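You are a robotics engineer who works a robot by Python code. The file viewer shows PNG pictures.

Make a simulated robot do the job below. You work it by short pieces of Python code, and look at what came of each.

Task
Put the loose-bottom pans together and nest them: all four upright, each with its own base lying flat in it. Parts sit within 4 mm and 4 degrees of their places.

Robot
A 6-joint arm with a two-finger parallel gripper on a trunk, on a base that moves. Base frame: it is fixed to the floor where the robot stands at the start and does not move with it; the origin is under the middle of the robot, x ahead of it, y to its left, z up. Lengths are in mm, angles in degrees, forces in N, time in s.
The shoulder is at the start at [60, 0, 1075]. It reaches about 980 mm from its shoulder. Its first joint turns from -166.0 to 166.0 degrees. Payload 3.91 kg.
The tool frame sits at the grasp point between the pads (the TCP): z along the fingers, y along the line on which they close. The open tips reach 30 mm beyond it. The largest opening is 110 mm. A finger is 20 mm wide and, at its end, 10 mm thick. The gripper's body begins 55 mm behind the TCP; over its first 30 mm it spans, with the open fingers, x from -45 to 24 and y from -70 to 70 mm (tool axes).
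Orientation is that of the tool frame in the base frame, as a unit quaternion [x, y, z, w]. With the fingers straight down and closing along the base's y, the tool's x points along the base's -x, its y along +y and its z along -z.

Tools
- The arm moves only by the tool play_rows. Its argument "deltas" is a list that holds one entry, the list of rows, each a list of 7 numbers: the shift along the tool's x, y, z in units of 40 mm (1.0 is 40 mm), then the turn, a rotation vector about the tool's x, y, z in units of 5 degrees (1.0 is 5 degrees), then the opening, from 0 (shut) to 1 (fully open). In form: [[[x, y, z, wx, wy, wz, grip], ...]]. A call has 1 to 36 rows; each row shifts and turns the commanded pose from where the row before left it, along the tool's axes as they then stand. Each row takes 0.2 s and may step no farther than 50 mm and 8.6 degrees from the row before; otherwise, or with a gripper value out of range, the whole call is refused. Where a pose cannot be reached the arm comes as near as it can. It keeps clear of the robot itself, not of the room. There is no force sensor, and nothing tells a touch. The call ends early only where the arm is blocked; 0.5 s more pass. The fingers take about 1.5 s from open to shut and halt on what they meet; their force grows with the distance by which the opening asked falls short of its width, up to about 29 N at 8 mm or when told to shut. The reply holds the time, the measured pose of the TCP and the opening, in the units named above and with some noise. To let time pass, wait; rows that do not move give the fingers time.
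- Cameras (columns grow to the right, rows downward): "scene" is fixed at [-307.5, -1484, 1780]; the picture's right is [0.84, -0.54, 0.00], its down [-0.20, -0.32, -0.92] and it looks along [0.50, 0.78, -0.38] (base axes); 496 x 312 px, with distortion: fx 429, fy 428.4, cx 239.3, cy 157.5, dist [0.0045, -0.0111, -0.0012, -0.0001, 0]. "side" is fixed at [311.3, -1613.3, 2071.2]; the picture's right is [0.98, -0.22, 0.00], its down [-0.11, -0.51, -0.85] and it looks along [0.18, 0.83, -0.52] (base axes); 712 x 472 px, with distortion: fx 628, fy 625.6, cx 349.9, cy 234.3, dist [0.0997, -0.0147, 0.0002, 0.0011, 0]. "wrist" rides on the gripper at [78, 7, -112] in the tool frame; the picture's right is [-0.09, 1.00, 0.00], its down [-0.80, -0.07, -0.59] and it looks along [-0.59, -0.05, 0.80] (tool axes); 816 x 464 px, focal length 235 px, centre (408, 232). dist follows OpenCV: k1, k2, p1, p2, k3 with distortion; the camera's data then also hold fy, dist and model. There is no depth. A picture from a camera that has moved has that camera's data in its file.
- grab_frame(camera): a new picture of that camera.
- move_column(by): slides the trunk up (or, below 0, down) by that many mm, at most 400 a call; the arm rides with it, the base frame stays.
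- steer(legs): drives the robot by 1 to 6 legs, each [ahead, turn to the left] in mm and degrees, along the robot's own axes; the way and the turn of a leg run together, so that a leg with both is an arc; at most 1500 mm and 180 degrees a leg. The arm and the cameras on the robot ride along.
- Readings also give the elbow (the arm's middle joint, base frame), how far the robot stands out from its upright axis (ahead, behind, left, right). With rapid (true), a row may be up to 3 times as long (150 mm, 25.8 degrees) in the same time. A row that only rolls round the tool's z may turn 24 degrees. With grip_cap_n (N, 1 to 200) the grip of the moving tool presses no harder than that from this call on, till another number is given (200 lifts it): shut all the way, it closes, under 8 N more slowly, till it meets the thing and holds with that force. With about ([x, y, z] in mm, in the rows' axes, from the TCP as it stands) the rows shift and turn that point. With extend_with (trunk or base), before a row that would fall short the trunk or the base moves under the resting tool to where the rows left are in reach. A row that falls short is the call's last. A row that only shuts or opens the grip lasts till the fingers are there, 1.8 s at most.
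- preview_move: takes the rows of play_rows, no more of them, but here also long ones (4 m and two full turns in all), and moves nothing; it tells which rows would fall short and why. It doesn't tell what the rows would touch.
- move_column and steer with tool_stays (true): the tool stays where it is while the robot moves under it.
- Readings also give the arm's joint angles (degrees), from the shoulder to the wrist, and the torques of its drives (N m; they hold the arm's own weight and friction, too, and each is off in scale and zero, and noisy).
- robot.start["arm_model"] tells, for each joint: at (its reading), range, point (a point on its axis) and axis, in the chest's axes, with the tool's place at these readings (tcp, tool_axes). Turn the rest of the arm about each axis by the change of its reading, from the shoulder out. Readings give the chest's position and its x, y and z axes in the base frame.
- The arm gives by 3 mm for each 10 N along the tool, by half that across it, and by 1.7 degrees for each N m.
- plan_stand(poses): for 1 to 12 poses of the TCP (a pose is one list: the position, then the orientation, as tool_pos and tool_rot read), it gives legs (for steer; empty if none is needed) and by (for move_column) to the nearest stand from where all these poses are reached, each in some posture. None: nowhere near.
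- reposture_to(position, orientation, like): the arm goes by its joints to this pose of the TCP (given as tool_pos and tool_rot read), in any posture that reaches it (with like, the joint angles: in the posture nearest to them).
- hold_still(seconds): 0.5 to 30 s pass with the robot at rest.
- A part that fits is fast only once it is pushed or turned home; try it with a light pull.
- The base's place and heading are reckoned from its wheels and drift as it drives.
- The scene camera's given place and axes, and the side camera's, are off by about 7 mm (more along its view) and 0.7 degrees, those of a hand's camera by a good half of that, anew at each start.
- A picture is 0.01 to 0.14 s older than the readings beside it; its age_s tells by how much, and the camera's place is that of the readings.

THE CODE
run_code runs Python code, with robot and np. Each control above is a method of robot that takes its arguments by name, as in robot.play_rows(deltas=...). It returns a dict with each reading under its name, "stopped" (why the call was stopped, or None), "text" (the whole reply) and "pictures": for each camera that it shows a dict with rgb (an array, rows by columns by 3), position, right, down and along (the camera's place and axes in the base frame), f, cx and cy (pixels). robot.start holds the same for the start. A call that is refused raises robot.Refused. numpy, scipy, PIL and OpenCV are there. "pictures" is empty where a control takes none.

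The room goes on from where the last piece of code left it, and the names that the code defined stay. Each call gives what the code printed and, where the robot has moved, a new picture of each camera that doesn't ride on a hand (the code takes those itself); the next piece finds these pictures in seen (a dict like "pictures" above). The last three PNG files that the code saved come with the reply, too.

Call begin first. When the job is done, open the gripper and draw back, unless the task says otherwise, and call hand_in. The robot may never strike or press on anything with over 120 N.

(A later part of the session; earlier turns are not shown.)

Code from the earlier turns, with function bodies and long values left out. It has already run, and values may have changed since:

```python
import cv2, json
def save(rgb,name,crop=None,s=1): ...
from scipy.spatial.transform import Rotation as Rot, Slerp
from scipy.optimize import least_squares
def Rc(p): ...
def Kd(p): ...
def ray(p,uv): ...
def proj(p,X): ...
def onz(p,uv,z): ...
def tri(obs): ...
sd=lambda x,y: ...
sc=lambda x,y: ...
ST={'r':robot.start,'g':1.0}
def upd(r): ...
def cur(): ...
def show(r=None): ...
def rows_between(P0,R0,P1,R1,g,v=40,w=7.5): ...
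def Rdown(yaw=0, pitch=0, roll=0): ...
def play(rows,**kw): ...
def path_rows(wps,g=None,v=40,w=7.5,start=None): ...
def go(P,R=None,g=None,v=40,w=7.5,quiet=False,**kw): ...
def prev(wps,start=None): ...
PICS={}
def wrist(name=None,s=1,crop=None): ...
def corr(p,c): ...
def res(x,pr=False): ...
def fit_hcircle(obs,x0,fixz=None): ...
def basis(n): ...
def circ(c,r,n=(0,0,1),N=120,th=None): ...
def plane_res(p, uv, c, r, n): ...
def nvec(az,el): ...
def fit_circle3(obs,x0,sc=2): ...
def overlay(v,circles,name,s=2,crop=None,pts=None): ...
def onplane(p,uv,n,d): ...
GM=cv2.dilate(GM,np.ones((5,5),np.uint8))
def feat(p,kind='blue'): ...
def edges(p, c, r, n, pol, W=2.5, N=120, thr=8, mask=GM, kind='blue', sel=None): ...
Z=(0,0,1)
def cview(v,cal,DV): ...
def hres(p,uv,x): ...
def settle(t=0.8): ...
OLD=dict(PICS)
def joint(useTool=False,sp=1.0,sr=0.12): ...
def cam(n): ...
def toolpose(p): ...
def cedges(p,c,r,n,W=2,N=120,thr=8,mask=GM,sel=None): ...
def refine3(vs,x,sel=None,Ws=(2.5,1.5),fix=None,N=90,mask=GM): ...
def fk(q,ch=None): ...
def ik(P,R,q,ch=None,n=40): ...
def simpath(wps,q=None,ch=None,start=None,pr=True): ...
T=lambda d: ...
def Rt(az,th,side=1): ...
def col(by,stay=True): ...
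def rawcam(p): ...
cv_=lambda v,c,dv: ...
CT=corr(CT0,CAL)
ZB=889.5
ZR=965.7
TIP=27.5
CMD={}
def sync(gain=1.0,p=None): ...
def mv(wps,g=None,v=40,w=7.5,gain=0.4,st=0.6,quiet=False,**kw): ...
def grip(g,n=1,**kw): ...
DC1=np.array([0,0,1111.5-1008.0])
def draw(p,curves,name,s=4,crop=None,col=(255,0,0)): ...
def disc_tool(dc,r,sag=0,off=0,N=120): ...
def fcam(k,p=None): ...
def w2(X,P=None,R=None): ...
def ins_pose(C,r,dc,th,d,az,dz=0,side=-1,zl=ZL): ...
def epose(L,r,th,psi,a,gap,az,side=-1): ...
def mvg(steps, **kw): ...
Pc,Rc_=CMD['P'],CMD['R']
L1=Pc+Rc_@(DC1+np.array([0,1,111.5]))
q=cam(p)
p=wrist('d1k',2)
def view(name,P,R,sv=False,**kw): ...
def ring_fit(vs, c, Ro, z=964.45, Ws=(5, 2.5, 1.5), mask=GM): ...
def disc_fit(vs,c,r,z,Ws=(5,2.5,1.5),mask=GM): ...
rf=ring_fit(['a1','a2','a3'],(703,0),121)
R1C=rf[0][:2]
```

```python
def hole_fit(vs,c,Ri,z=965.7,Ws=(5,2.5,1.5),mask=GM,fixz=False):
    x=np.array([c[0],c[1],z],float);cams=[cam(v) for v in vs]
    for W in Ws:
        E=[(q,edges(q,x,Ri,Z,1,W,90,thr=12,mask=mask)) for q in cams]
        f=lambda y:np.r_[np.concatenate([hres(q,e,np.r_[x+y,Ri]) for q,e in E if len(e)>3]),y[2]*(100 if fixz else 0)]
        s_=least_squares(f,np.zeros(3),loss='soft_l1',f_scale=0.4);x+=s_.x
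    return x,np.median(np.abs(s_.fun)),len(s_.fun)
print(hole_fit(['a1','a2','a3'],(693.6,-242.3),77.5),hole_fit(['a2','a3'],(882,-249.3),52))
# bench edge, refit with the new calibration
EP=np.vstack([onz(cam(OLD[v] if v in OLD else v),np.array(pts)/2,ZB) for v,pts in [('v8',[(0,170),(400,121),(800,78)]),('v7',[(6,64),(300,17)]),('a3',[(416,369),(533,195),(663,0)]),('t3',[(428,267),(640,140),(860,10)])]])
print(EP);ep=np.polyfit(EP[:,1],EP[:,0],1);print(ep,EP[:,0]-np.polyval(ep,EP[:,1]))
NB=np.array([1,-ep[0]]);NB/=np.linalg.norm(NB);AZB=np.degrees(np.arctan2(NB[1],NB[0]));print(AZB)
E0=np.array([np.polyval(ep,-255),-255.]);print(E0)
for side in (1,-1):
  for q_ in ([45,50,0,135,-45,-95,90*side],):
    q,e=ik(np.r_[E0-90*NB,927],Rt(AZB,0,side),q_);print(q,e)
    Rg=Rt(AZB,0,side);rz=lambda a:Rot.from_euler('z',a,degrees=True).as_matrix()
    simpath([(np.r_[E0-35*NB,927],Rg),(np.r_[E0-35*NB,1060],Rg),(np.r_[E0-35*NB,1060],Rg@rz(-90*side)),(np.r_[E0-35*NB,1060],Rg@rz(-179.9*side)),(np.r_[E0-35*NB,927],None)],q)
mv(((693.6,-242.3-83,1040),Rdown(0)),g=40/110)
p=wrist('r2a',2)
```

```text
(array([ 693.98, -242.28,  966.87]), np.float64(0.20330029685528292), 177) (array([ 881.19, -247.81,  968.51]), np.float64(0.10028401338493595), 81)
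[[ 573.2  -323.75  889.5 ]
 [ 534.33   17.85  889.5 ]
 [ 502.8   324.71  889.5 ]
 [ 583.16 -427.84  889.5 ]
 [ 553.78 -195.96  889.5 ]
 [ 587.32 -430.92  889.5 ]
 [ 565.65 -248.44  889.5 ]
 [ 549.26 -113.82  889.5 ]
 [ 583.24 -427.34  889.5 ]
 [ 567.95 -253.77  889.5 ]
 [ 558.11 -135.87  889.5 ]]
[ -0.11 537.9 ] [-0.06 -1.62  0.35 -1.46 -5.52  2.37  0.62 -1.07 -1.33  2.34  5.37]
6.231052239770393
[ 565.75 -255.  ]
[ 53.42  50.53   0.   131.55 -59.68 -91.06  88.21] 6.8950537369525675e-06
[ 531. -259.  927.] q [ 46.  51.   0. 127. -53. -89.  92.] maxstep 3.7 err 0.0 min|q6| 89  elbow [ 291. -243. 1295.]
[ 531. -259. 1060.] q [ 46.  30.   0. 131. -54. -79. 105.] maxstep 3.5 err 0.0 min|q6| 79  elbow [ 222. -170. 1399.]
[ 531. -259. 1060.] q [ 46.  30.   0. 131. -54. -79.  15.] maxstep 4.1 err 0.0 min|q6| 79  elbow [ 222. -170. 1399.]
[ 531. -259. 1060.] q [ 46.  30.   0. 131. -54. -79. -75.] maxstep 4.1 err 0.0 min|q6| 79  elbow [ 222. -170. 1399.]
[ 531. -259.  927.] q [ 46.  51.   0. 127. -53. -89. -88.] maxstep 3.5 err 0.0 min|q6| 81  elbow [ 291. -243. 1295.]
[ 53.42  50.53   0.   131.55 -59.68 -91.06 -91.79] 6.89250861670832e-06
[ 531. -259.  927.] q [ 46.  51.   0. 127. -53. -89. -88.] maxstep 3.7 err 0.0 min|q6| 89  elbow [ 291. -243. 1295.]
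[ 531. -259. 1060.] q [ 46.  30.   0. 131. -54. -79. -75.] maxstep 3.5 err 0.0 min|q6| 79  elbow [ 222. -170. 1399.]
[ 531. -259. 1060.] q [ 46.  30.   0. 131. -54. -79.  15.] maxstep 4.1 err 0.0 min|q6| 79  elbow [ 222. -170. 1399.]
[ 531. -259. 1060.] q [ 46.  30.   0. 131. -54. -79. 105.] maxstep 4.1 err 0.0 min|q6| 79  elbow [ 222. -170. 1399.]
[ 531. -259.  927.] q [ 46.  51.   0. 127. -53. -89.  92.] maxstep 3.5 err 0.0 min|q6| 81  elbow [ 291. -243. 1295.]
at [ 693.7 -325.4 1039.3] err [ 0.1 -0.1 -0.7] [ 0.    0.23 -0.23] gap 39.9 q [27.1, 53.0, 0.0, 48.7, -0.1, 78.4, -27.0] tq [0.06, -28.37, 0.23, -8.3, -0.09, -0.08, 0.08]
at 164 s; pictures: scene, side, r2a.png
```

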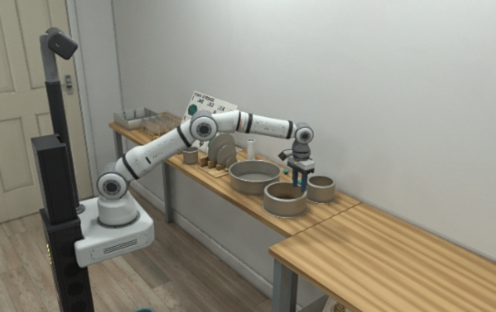

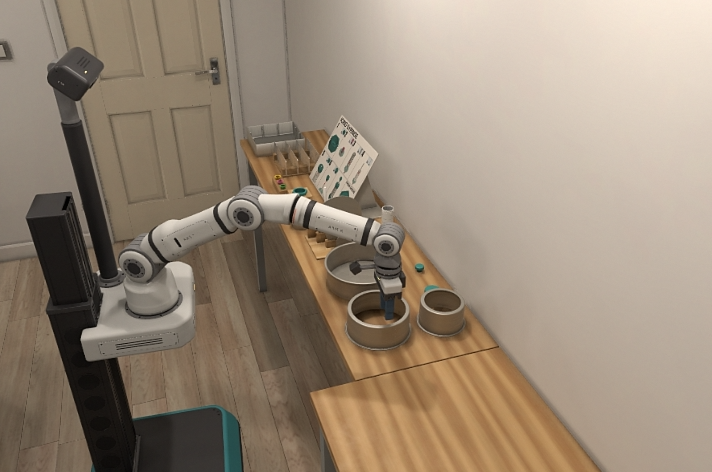

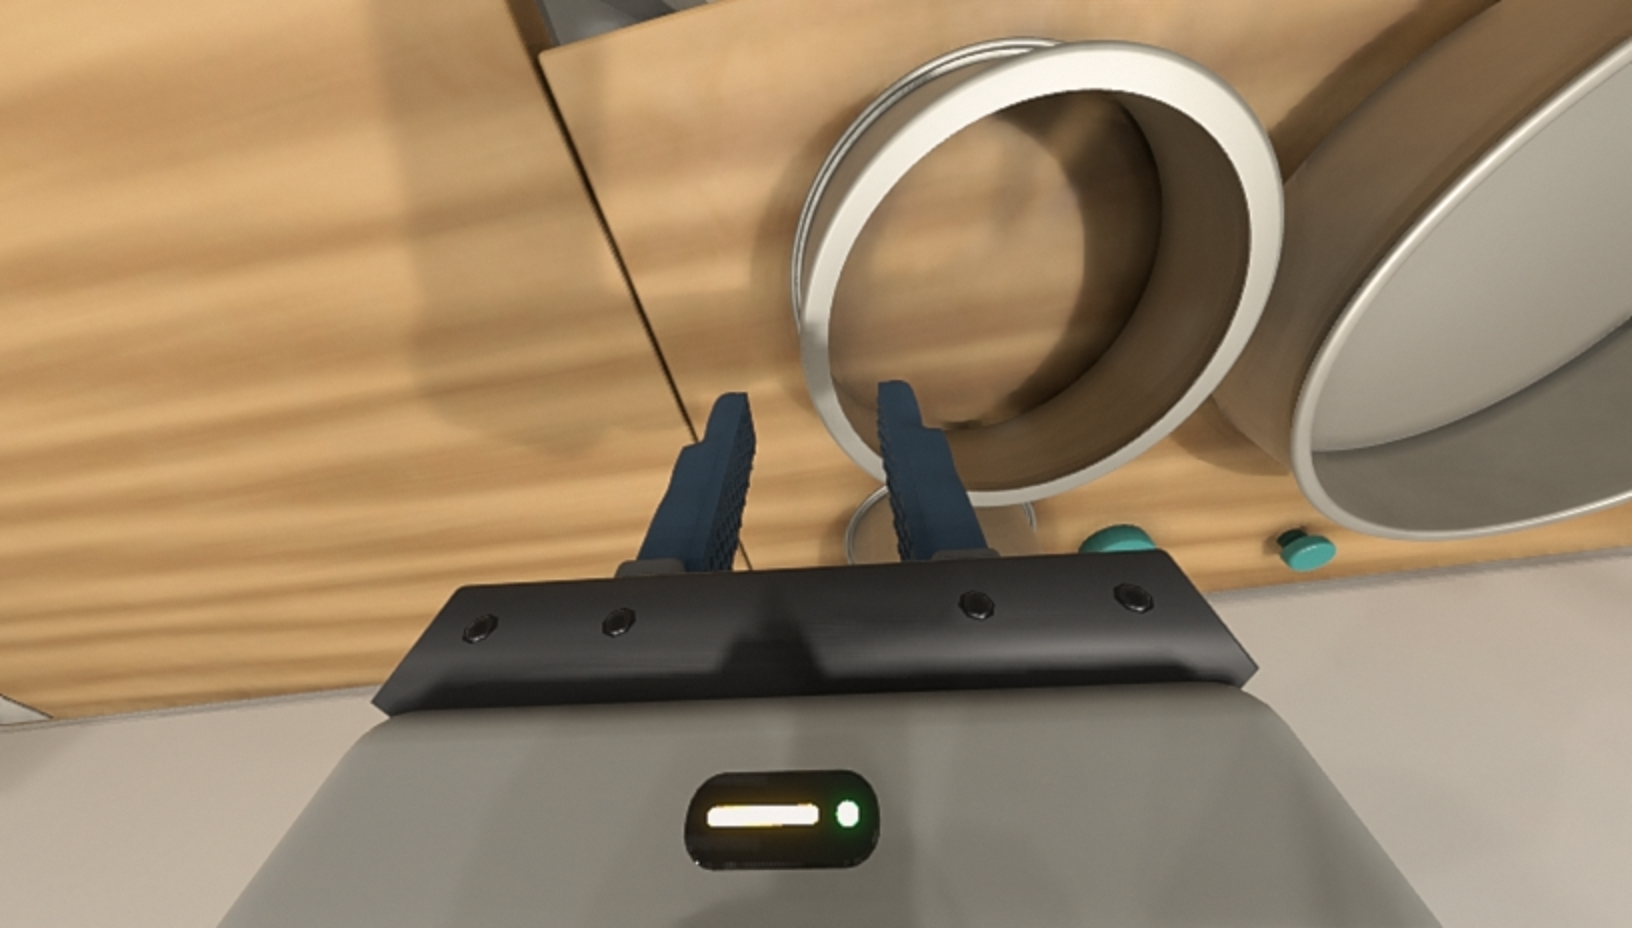

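```python
c2=np.array([693.8,-242.3])
mv(((c2[0],c2[1]-83.2,951),Rdown(0)),v=15)
grip(0)
mv(((c2[0],c2[1]-83.2,963),Rdown(0)),v=5,gain=0)
p=wrist('r2b');print(refine3(['r2b'],[c2[0],c2[1],977,77.5,0,90],fix={3:77.5,4:90},Ws=(6,3,1.5),mask=None))
F2=E0+52*NB
mv(((F2[0],F2[1]-83.2,963),Rdown(0)),v=12,gain=0)
mv(((F2[0],F2[1]-83.2,951.3),Rdown(0)),v=3,gain=0)
grip(40/110)
mv(((F2[0],F2[1]-83.2,1040),Rdown(0)),v=15)
p=wrist('r2c',2)
```

```text
at [ 695.2 -324.8  950.3] err [ 1.4  0.7 -0.7] [ 0.    0.23 -0.23] gap 39.9 q [27.1, 56.9, 0.0, 55.1, -0.1, 68.1, -26.9] tq [0.31, -29.02, 0.04, -8.18, -0.08, -0.05, 0.05]
gap 0.0 pos [ 694.1 -325.4  950.8] None
at [ 694.1 -325.5  962.9] err [ 0.3  0.  -0.1] [-0.23  0.    0.11] gap 0.0 q [27.2, 56.0, 0.0, 54.9, -0.1, 69.0, -27.2] tq [0.13, -28.39, 0.17, -8.06, -0.07, -0.1, 0.03]
(array([ 692.19, -242.88,  979.81,   77.5 ,   90.  ,   88.02]), np.float64(0.36820609258458015), [12])
at [ 616.7 -333.   962.4] err [-0.74 -0.44 -0.6 ] [-0.23  0.    0.11] gap 0.0 q [30.8, 45.4, 0.0, 75.7, -0.1, 58.7, -30.8] tq [0.04, -25.38, 0.13, -7.87, -0.08, -0.06, 0.05]
at [ 616.6 -332.3  951.9] err [-0.84  0.26  0.6 ] [-0.23  0.    0.11] gap 0.0 q [30.8, 46.3, 0.0, 75.9, -0.1, 57.7, -30.8] tq [0.22, -26.05, -0.02, -7.71, -0.06, -0.09, 0.04]
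gap 39.9 pos [ 616.7 -332.4  951.7] None
at [ 615.7 -333.5 1040.1] err [-1.74 -0.94  0.1 ] [ 0.34 -0.34  0.11] gap 40.0 q [31.1, 41.0, 0.0, 71.2, 0.4, 67.7, -31.3] tq [0.21, -24.58, -0.06, -8.17, -0.08, -0.08, 0.06]
at 177 s; pictures: scene, side, r2b.png, r2c.png
```

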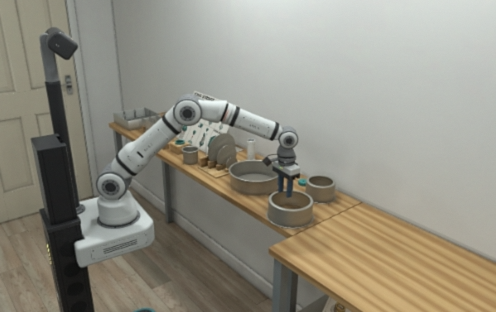

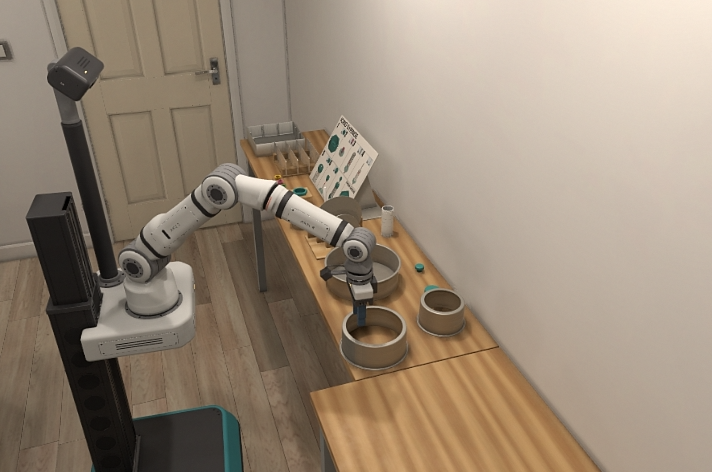

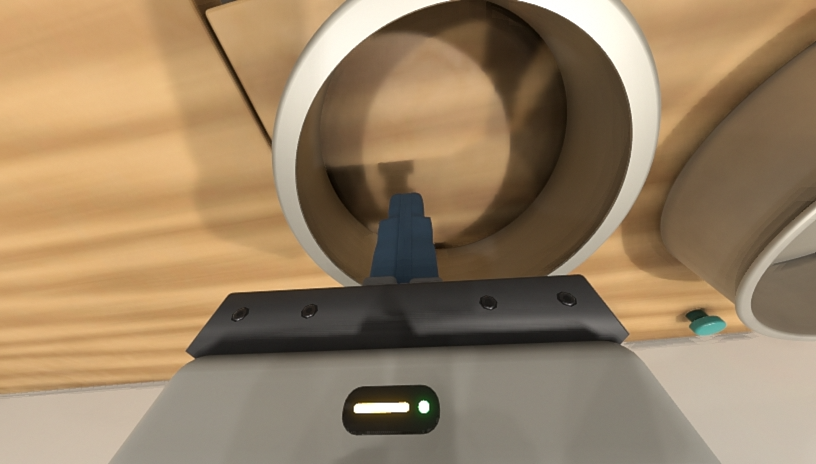

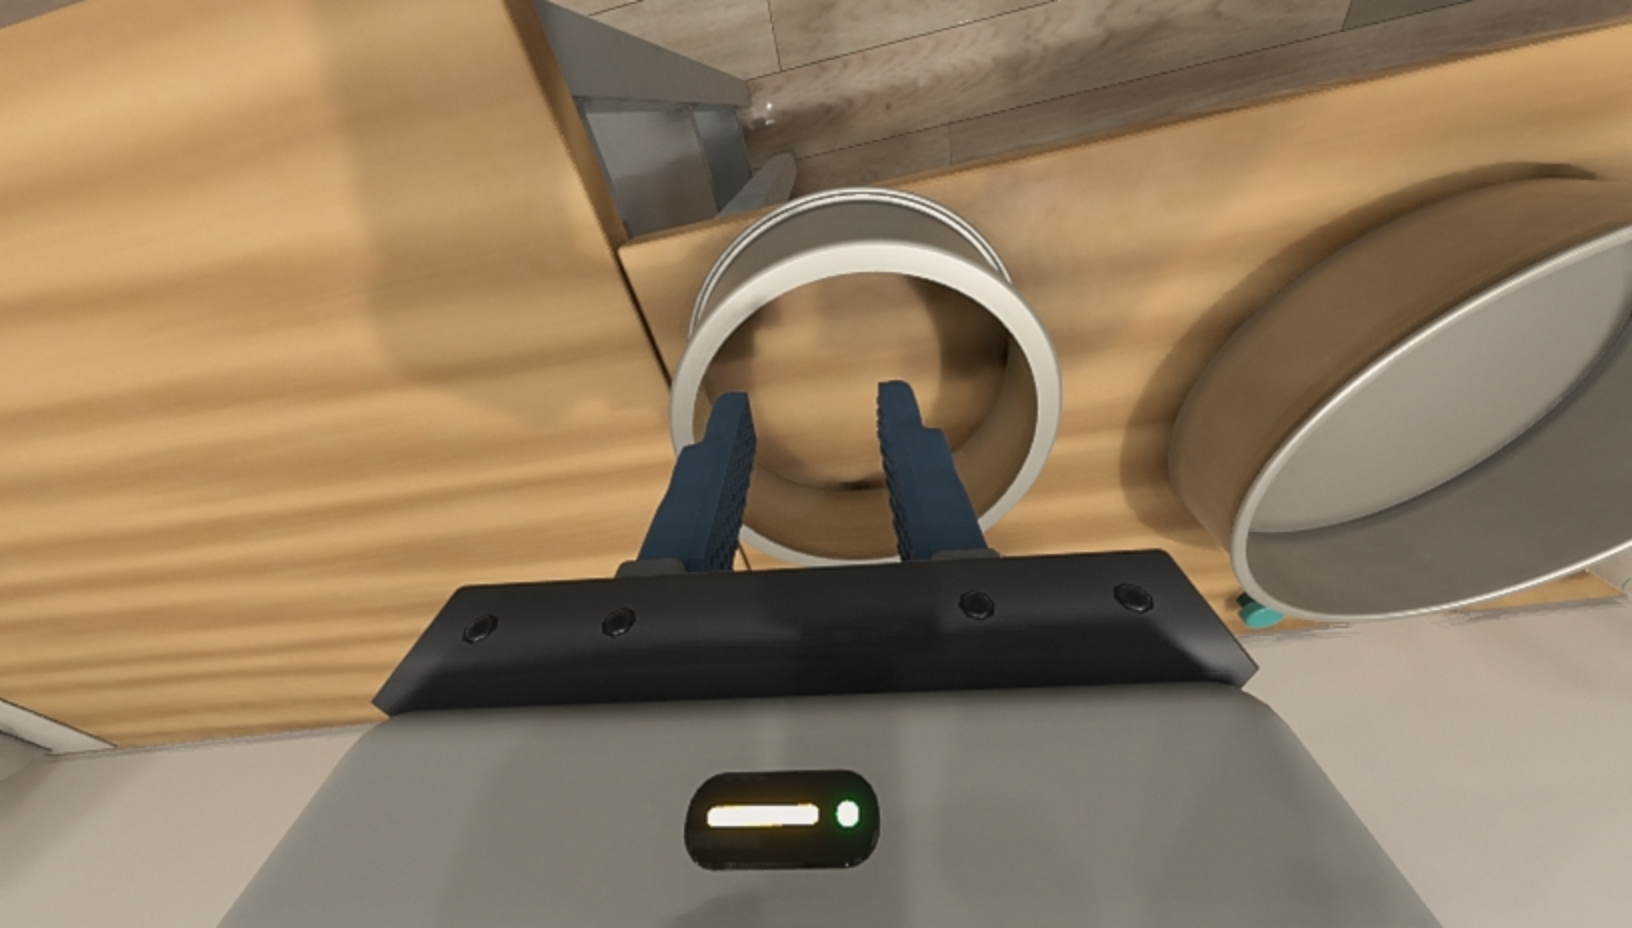

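```python
def hfit_pts(v,pts,z,r,sc=2):
    X=onz(cam(v),np.array(pts,float)/sc,z)
    s_=least_squares(lambda c:np.linalg.norm(X[:,:2]-c,axis=1)-r,X[:,:2].mean(0));return s_.x,s_.fun
print('at closing',hfit_pts('r2b',[(296,160),(632,130),(340,255),(600,225),(400,10),(590,40)],965.7,77.5,1))
c,res_=hfit_pts('r2c',[(693,410),(1038,390),(865,271),(850,558),(990,510)],965.7,77.5);print(c,res_)
print(hole_fit(['r2c'],c,77.5,mask=None))
view('a4',(640,-280,1120),Rdown(-10),True,g=1.0)
print(hole_fit(['a4'],c,77.5),hole_fit(['a4'],(882,-249),52),ring_fit(['a4'],R1C,121))
save(PICS['r2b']['rgb'],'a.png',(250,0,700,300),3)
```

```text
at closing (array([ 678.05, -299.33]), array([ 0.79, -1.77, -5.41, -1.11,  0.48, -2.69]))
[ 662.15 -314.55] [ 0.73  0.01 -0.47 -0.68  0.76]
(array([ 662.89, -315.14,  966.07]), np.float64(0.10030820046681684), 73)
(array([ 662.45, -315.2 ,  965.63]), np.float64(0.09883574938301062), 91) (array([ 882.72, -249.49,  964.79]), np.float64(0.05900671457992586), 31) (array([704.06,  -1.21, 963.76]), np.float64(0.2995951645463687), 125)
at 179 s; pictures: scene, side, a4.png, a.png
```

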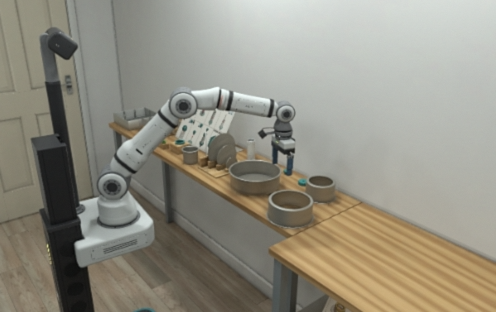

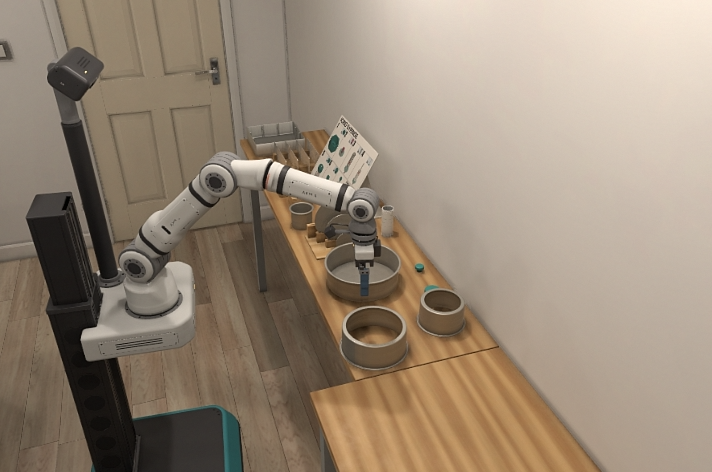

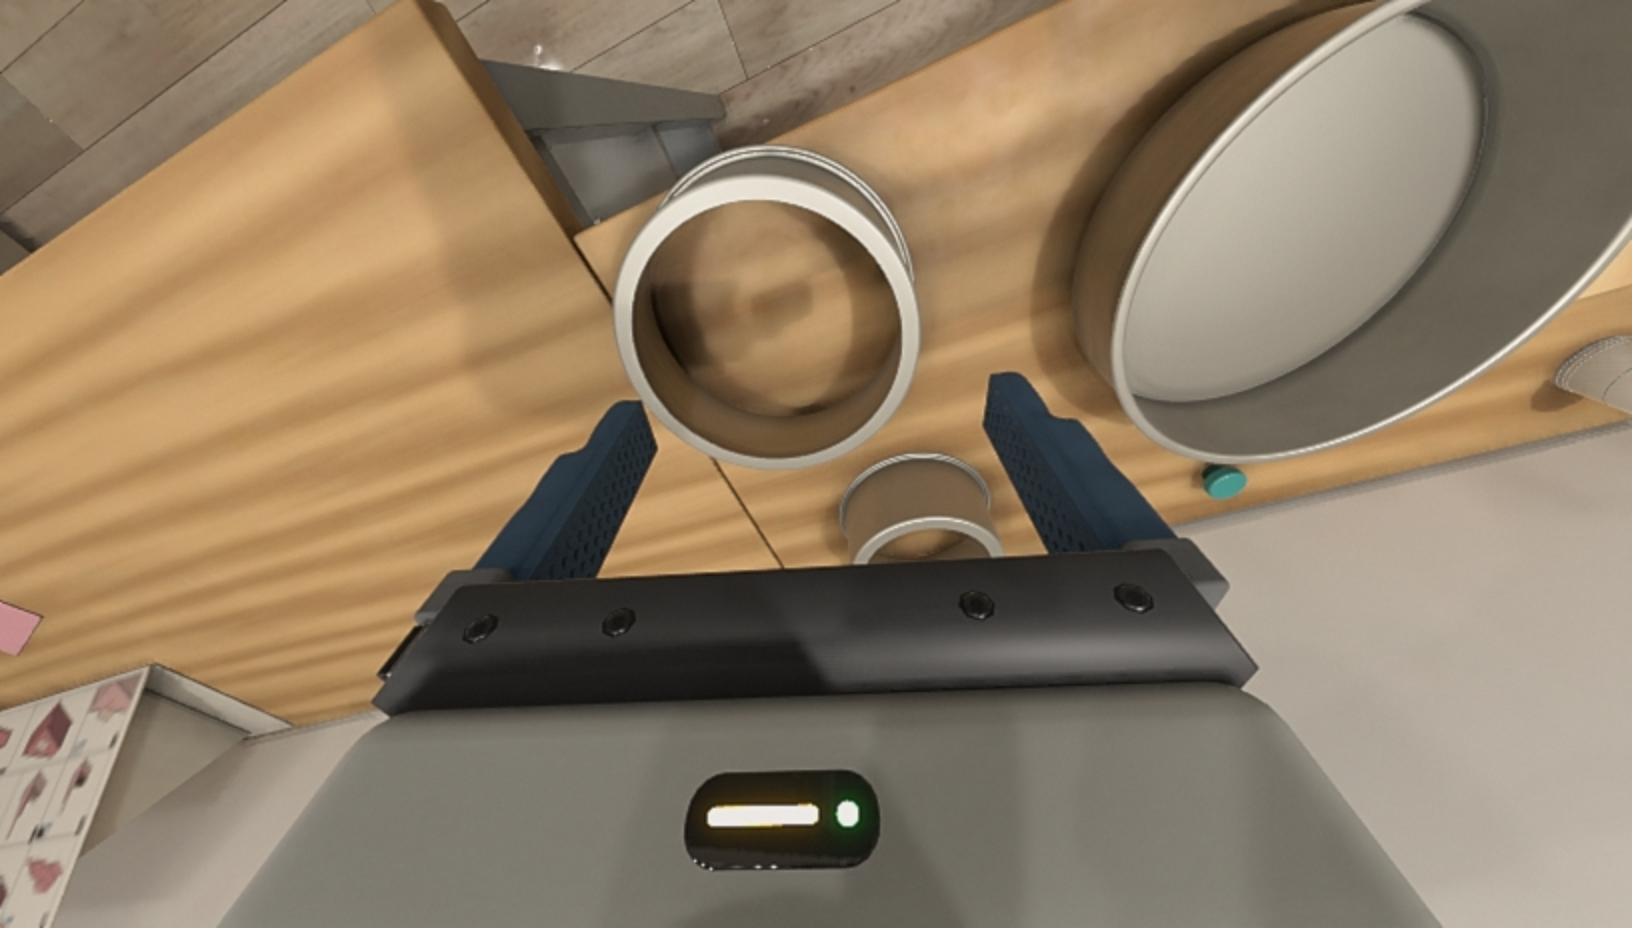

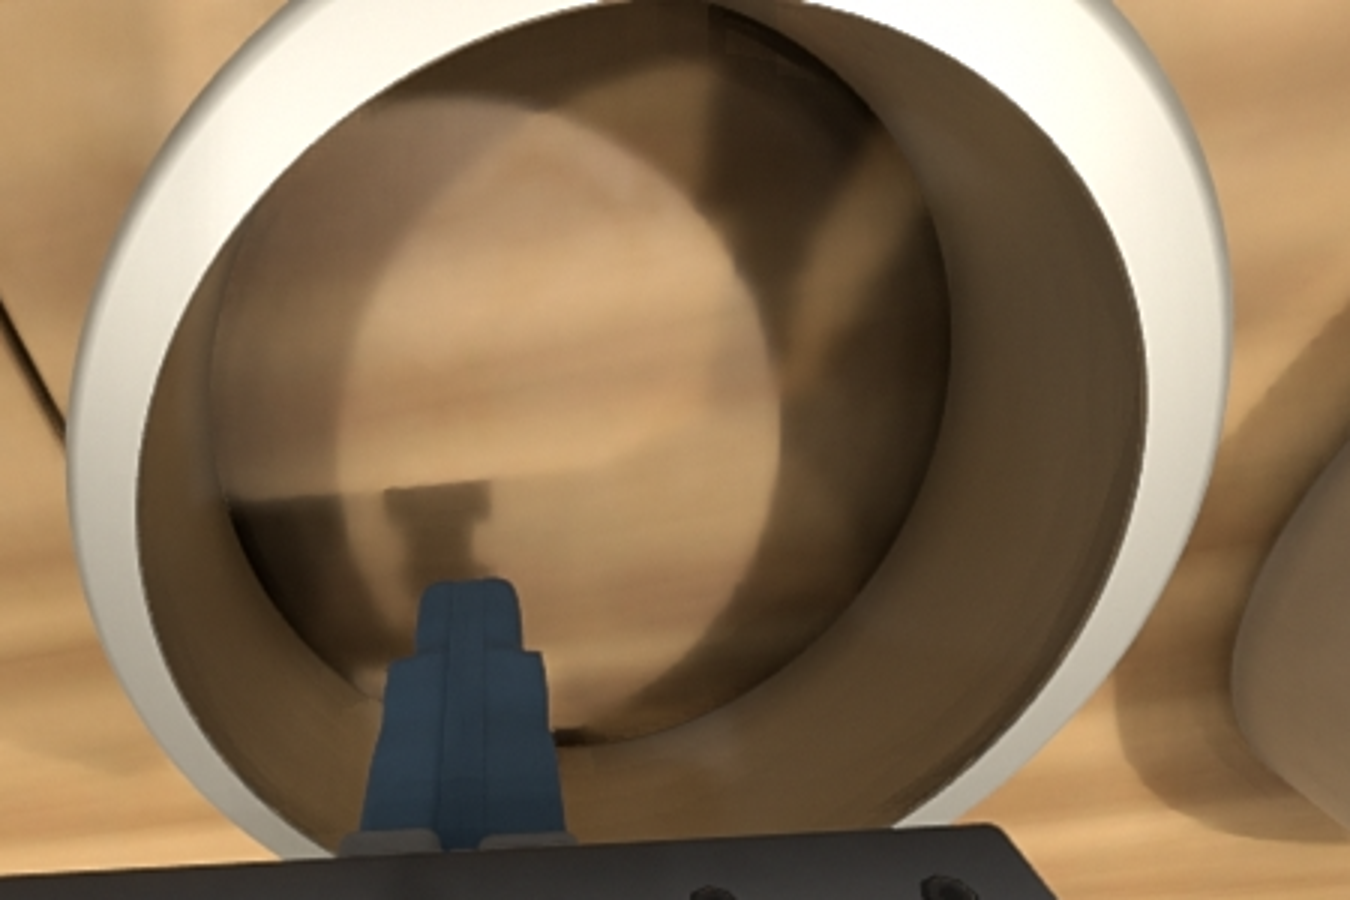

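```python
c2=np.array([662.6,-315.2])
mv(((c2[0],c2[1]+83.2,1030),Rdown(0)),g=30/110)
mv(((c2[0],c2[1]+83.2,945),Rdown(0)),v=12)
p=wrist('r2d');print(hole_fit(['r2d'],c2,77.5,mask=None))
grip(16/110,grip_cap_n=10)
grip(9.5/110)
p=wrist('r2e',2);print(hole_fit(['r2e'],c2,77.5,mask=None))
```

```text
at [ 663.9 -231.9 1031.1] err [1.3 0.1 1.1] [ 0.23 -0.11  0.23] gap 30.2 q [21.1, 41.1, 0.0, 72.5, 0.2, 66.4, -21.4] tq [0.12, -24.87, 0.22, -8.11, -0.06, -0.03, 0.05]
at [ 661.6 -233.2  943.9] err [-1.  -1.2 -1.1] [ 0.23 -0.11  0.23] gap 30.2 q [21.2, 46.3, 0.0, 77.2, 0.2, 56.5, -21.4] tq [0.2, -25.82, 0.05, -7.48, -0.06, -0.06, 0.06]
(array([ 662.36, -316.46,  965.74]), np.float64(0.0833368976134684), 51)
gap 21.3 pos [ 659.8 -231.9  943.7] None
gap 12.4 pos [ 661.4 -232.6  943.9] None
(array([ 662.03, -316.88,  965.85]), np.float64(0.21418101481779983), 51)
at 187 s; pictures: scene, side, r2d.png, r2e.png
```

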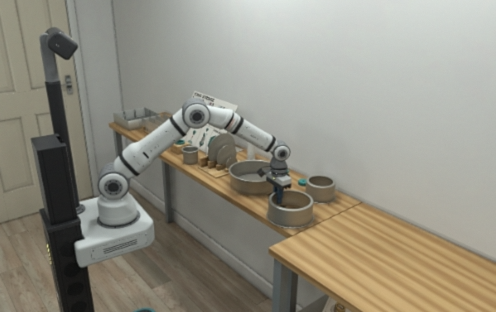

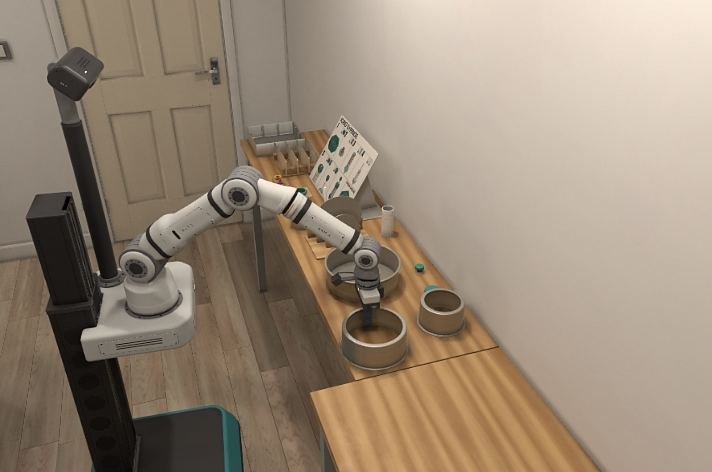

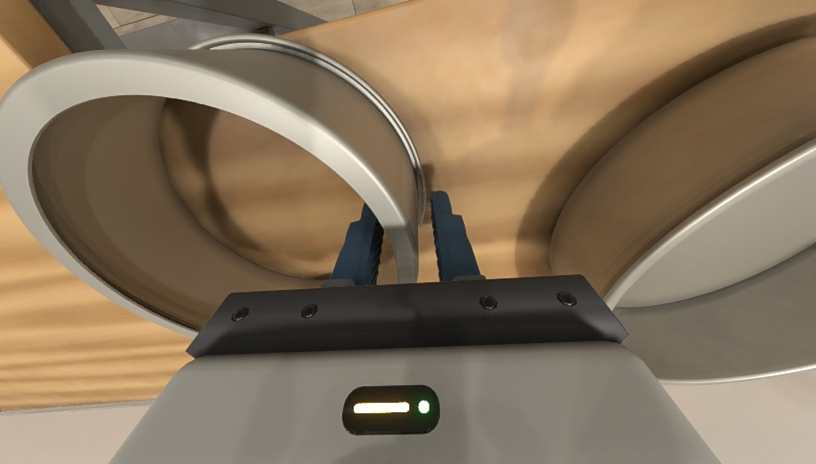

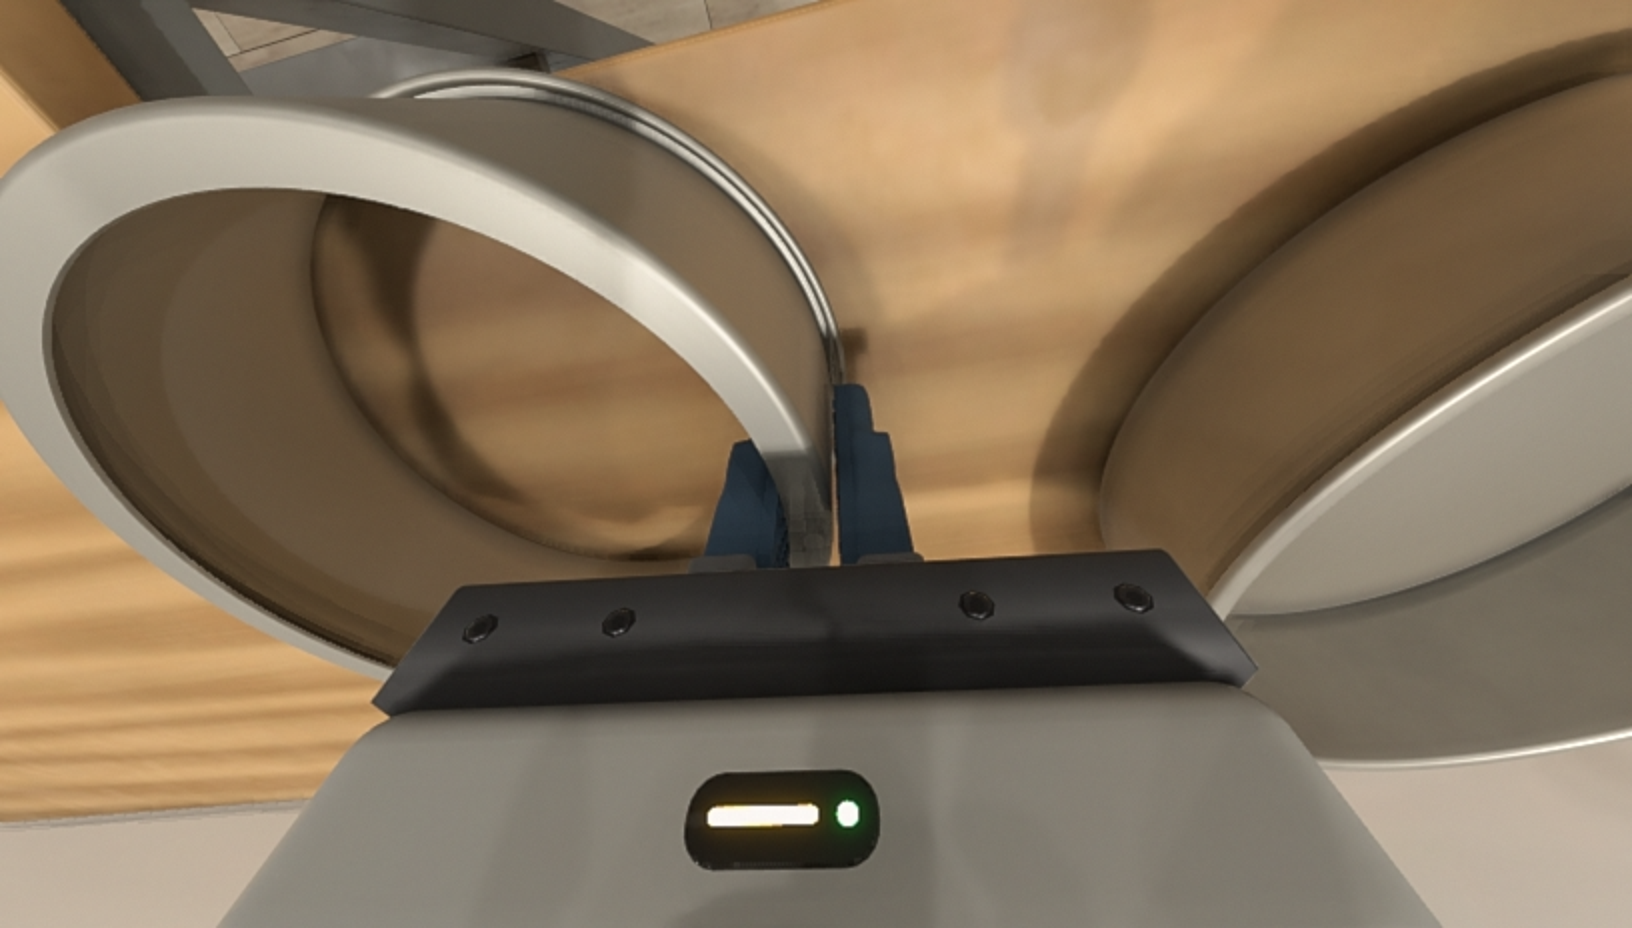

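```python
def gap(): return ST['r']['finger_gap']
grip(9.5/110,n=5)
p=wrist('r2f');print(hole_fit(['r2f'],c2,77.5,mask=None))
assert 10<gap()<13.5
def tilt_fit(v,c,r,z,pol,Ws=(8,4,2),mask=None,x0=None):
    x=np.array([c[0],c[1],z,0,0],float) if x0 is None else np.array(x0,float);q=cam(v);nn=lambda x:(np.radians(x[3]),np.radians(x[4]),1)
    for W in Ws:
        e=edges(q,x[:3],r,nn(x),pol,W,120,thr=12,mask=mask)
        s_=least_squares(lambda y:plane_res(q,e,(x+y)[:3],r,nn(x+y)),np.zeros(5),loss='soft_l1',f_scale=0.4,jac='3-point');x+=s_.x
    return x,np.median(np.abs(s_.fun)),len(e)
def gmask(g):
    m=np.zeros((464,816),np.uint8)
    cv2.fillPoly(m,[(np.array([(370,700),(455,584),(1168,545),(1262,665),(1445,928),(215,928)])/2).astype(np.int32)],1)
    for sg in (1,-1):
        for (z0,z1,t) in ((-50,0,15),(0,28.5,9.5)):
            X=np.array([(x,sg*(g/2+y),z) for x in(-9,11) for y in(-0.5,t) for z in(z0,z1)])
            cv2.fillConvexPoly(m,cv2.convexHull(proj(CT,X).astype(np.int32)),1)
        X=np.array([(x,sg*(g/2+y),z) for x in(-12,14) for y in(0,20) for z in(-55,-42)])
        cv2.fillConvexPoly(m,cv2.convexHull(proj(CT,X).astype(np.int32)),1)
    return cv2.dilate(m,np.ones((5,5),np.uint8))
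print(tilt_fit('r2f',c2,77.5,965.7,1,mask=gmask(12)))
mv((CMD['P']+[0,0,8],None),v=3,gain=0)
p=wrist('r2g',2);print(tilt_fit('r2g',c2,77.5,972,1,mask=gmask(12)))
```

```text
gap 12.4 pos [ 661.4 -232.6  943.9] None
(array([ 661.88, -316.82,  966.15]), np.float64(0.22287800152052167), 50)
(array([ 661.92, -317.62,  965.55,    0.22,    0.85]), np.float64(0.10863231245399181), 66)
at [ 662.8 -232.8  952.1] err [ 0.6  -0.32 -0.46] [ 0.14 -0.07  0.02] gap 12.4 q [21.2, 45.7, 0.0, 76.9, 0.2, 57.3, -21.5] tq [0.1, -26.73, -0.01, -8.31, -0.2, -0.11, 0.05]
(array([ 662.62, -317.38,  973.77,    0.11,    0.75]), np.float64(0.10353296929378261), 67)
at 190 s; pictures: scene, side, r2f.png, r2g.png
```

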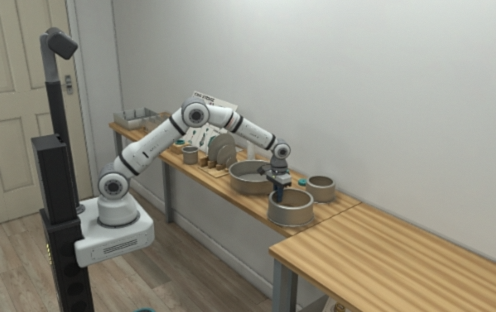

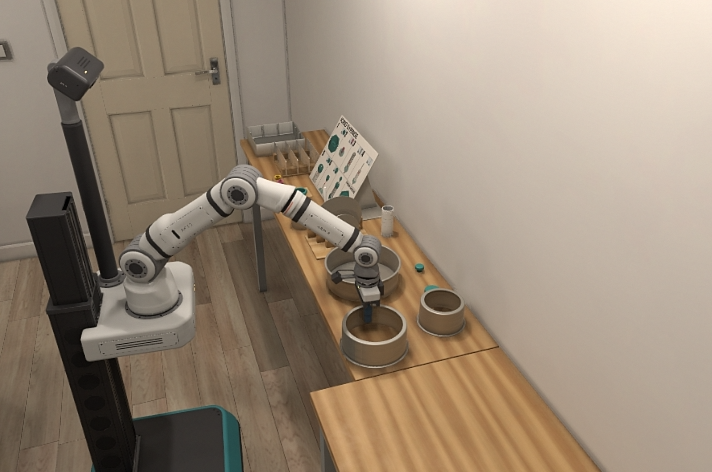

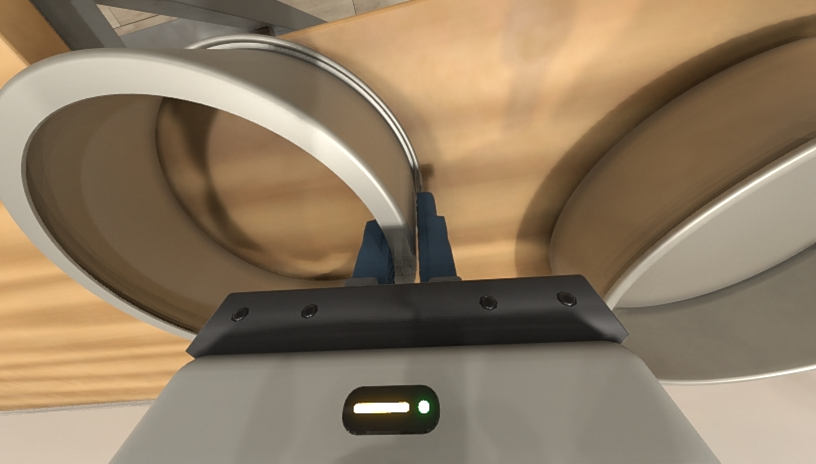

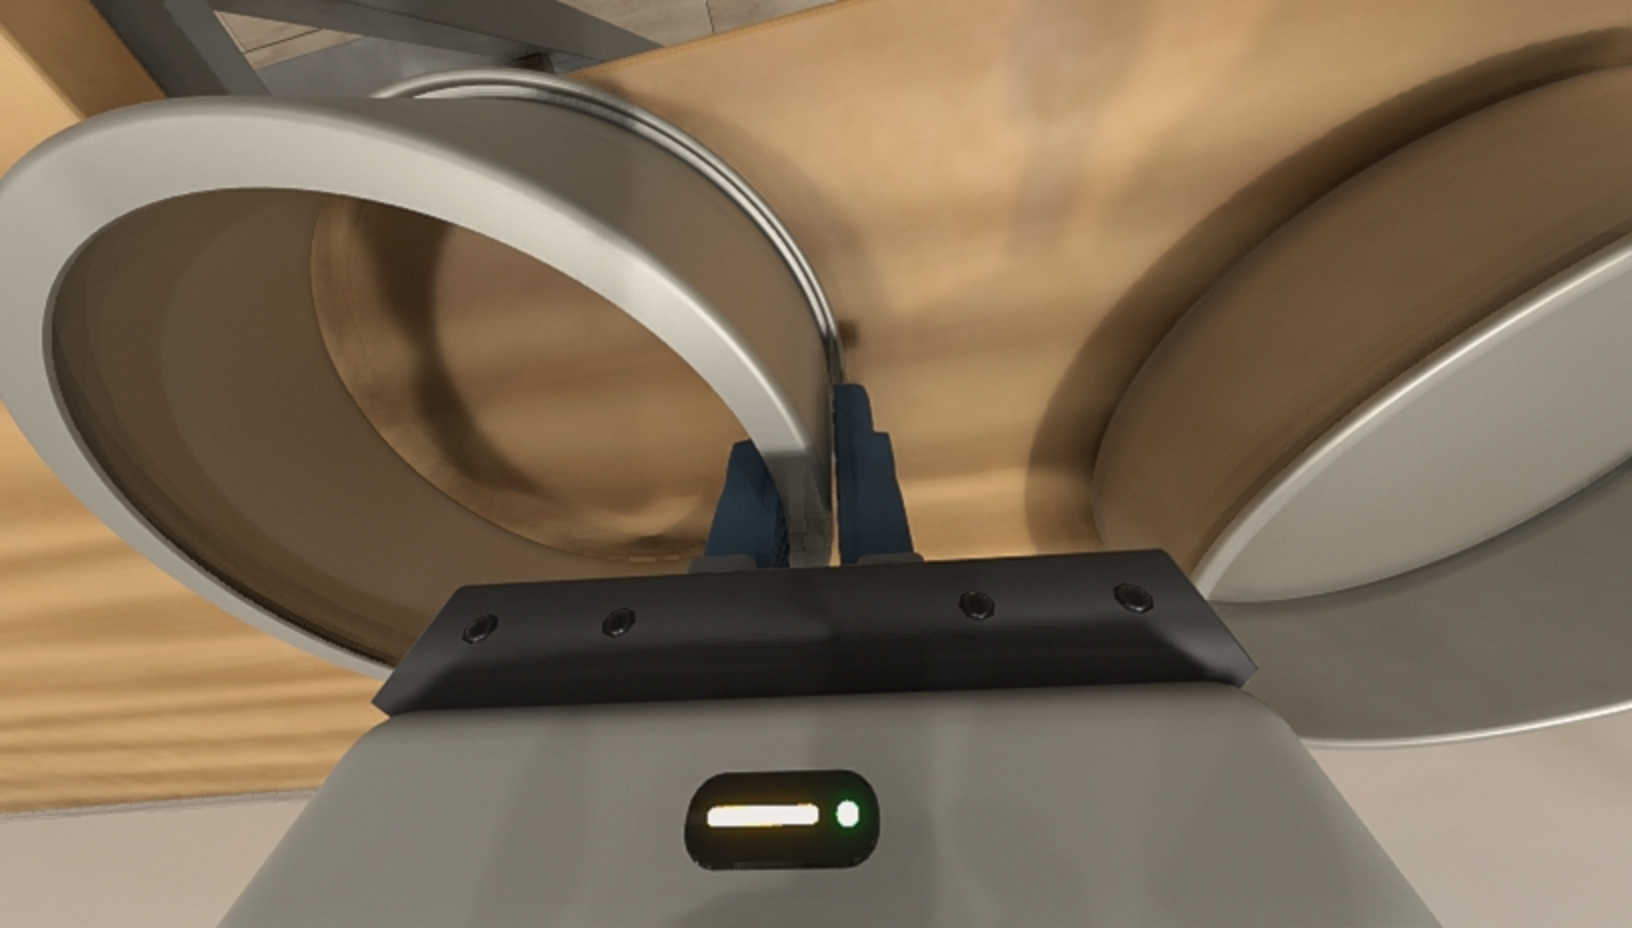

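```python
off=np.array([0.2,84.4])
mv(((*(F2+off),CMD['P'][2]),None),v=8,gain=0)
assert gap()>10
mv((CMD['P']-[0,0,8],None),v=2,gain=0)
grip(30/110,n=3)
mv((CMD['P']+[0,0,90],None),v=15)
view('a5',(620,-240,1110),Rdown(0),True,g=1.0,grip_cap_n=20)
hf=hole_fit(['a5'],F2,77.5);print(hf);c2=hf[0][:2];print('centre behind edge',(c2-E0)@NB)
```

```text
at [ 616.9 -165.1  951.2] err [-0.74 -0.14 -1.36] [-0.09  0.16  0.14] gap 12.4 q [16.4, 37.7, 0.0, 92.3, -0.1, 50.1, -16.6] tq [0.21, -23.8, 0.07, -7.83, -0.2, -0.08, 0.06]
at [ 617.5 -163.8  943.9] err [-0.14  1.16 -0.66] [-0.09  0.16  0.14] gap 12.4 q [16.5, 38.3, 0.0, 92.7, -0.1, 49.1, -16.6] tq [0.32, -23.93, -0.02, -7.77, -0.2, -0.1, 0.07]
gap 30.5 pos [ 617.7 -163.8  943.7] None
at [ 618.3 -165.4 1033. ] err [ 0.66 -0.44 -1.56] [-0.09  0.16  0.14] gap 30.5 q [16.5, 32.0, 0.0, 88.2, -0.1, 60.0, -16.6] tq [0.18, -21.51, 0.02, -7.76, -0.1, -0.09, 0.06]
(array([ 618.96, -250.13,  966.22]), np.float64(0.09416404189386887), 91)
centre behind edge 53.42986530264504
at 201 s; pictures: scene, side, a5.png
```

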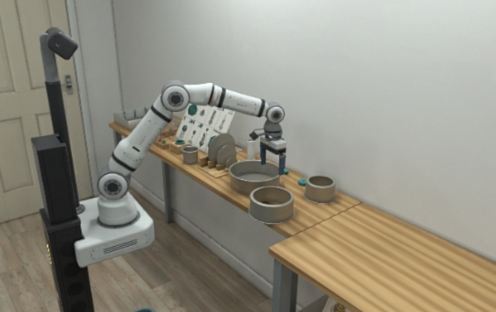

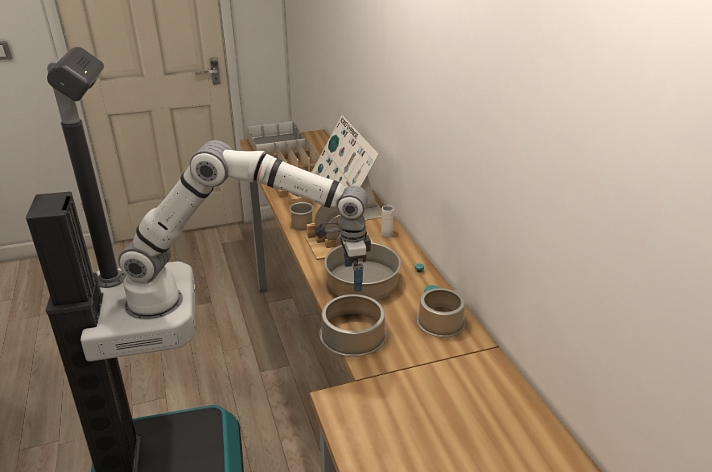

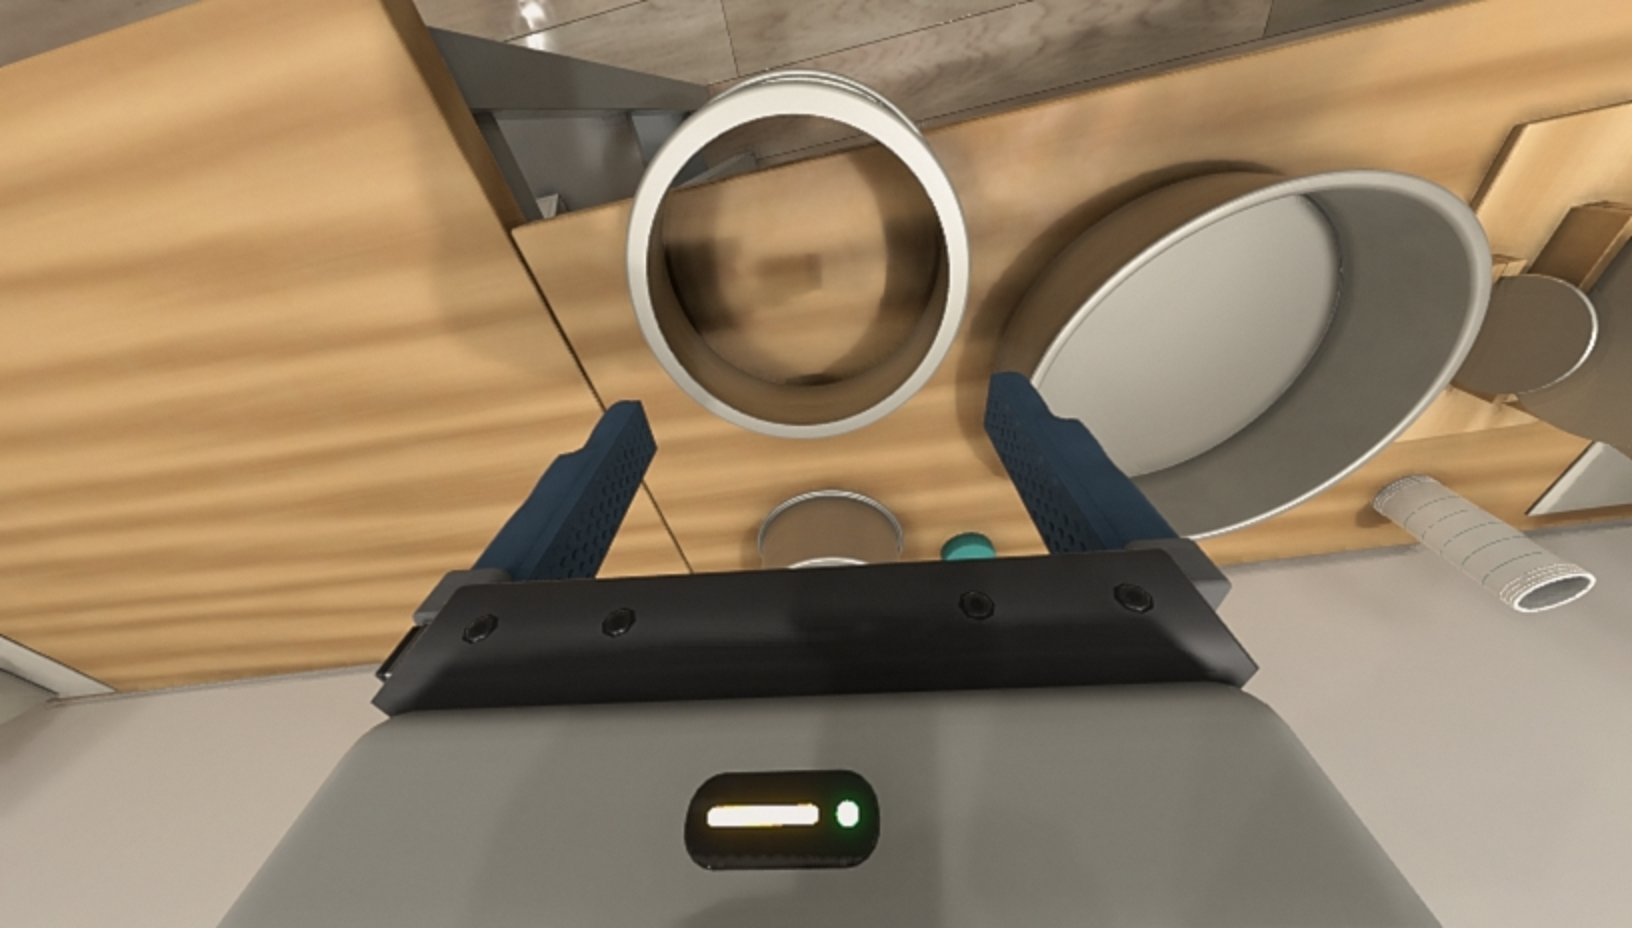

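```python
def repost(P,R,like):
    q,e=ik(np.array(P,float),R,like);print('target q',q.round(0),e)
    r=upd(robot.reposture_to(position=[float(x) for x in P],orientation=Rot.from_matrix(R).as_quat().tolist(),like=[float(x) for x in q]))
    settle();sync(1.0);show();return r
mv(((420,-240,1130),Rdown(0)))
RG=Rt(AZB,0,1)
repost((470,-267,1110),RG,[50,20,0,138,-58,-75,108])
ZM=(ZB+ZR)/2
mv([((*(c2-160*NB),1000),RG),((*(c2-150*NB),ZM),RG)],v=20)
p=wrist('r2h',2)
```

```text
at [ 420.1 -238.5 1129.7] err [ 0.1  1.5 -0.3] [-0.23  0.23  0.11] gap 109.7 q [33.5, 6.7, 0.0, 109.7, -0.3, 63.7, -33.4] tq [0.13, -12.51, 0.19, -8.32, -0.08, -0.06, 0.08]
target q [ 54.  20.   0. 136. -63. -79. 111.] 0.003923083788572004
t 207.6 pos [ 469.  -266.9 1111.7] x [-0.109, 0.994, -0.001] z [0.994, 0.109, -0.001] gap 109.7 q [54.5, 20.1, 0.0, 136.4, -62.8, -78.7, 110.7] stop None
at [ 469.6 -266.8  927.4] err [-0.25 -0.39 -0.2 ] [-0.06  0.05  0.02] gap 109.7 q [54.3, 50.4, 0.0, 132.0, -60.6, -91.1, 87.8] tq [0.22, -20.37, 0.06, -1.12, -0.11, -1.27, 0.08]
at 211 s; pictures: scene, side, r2h.png
```

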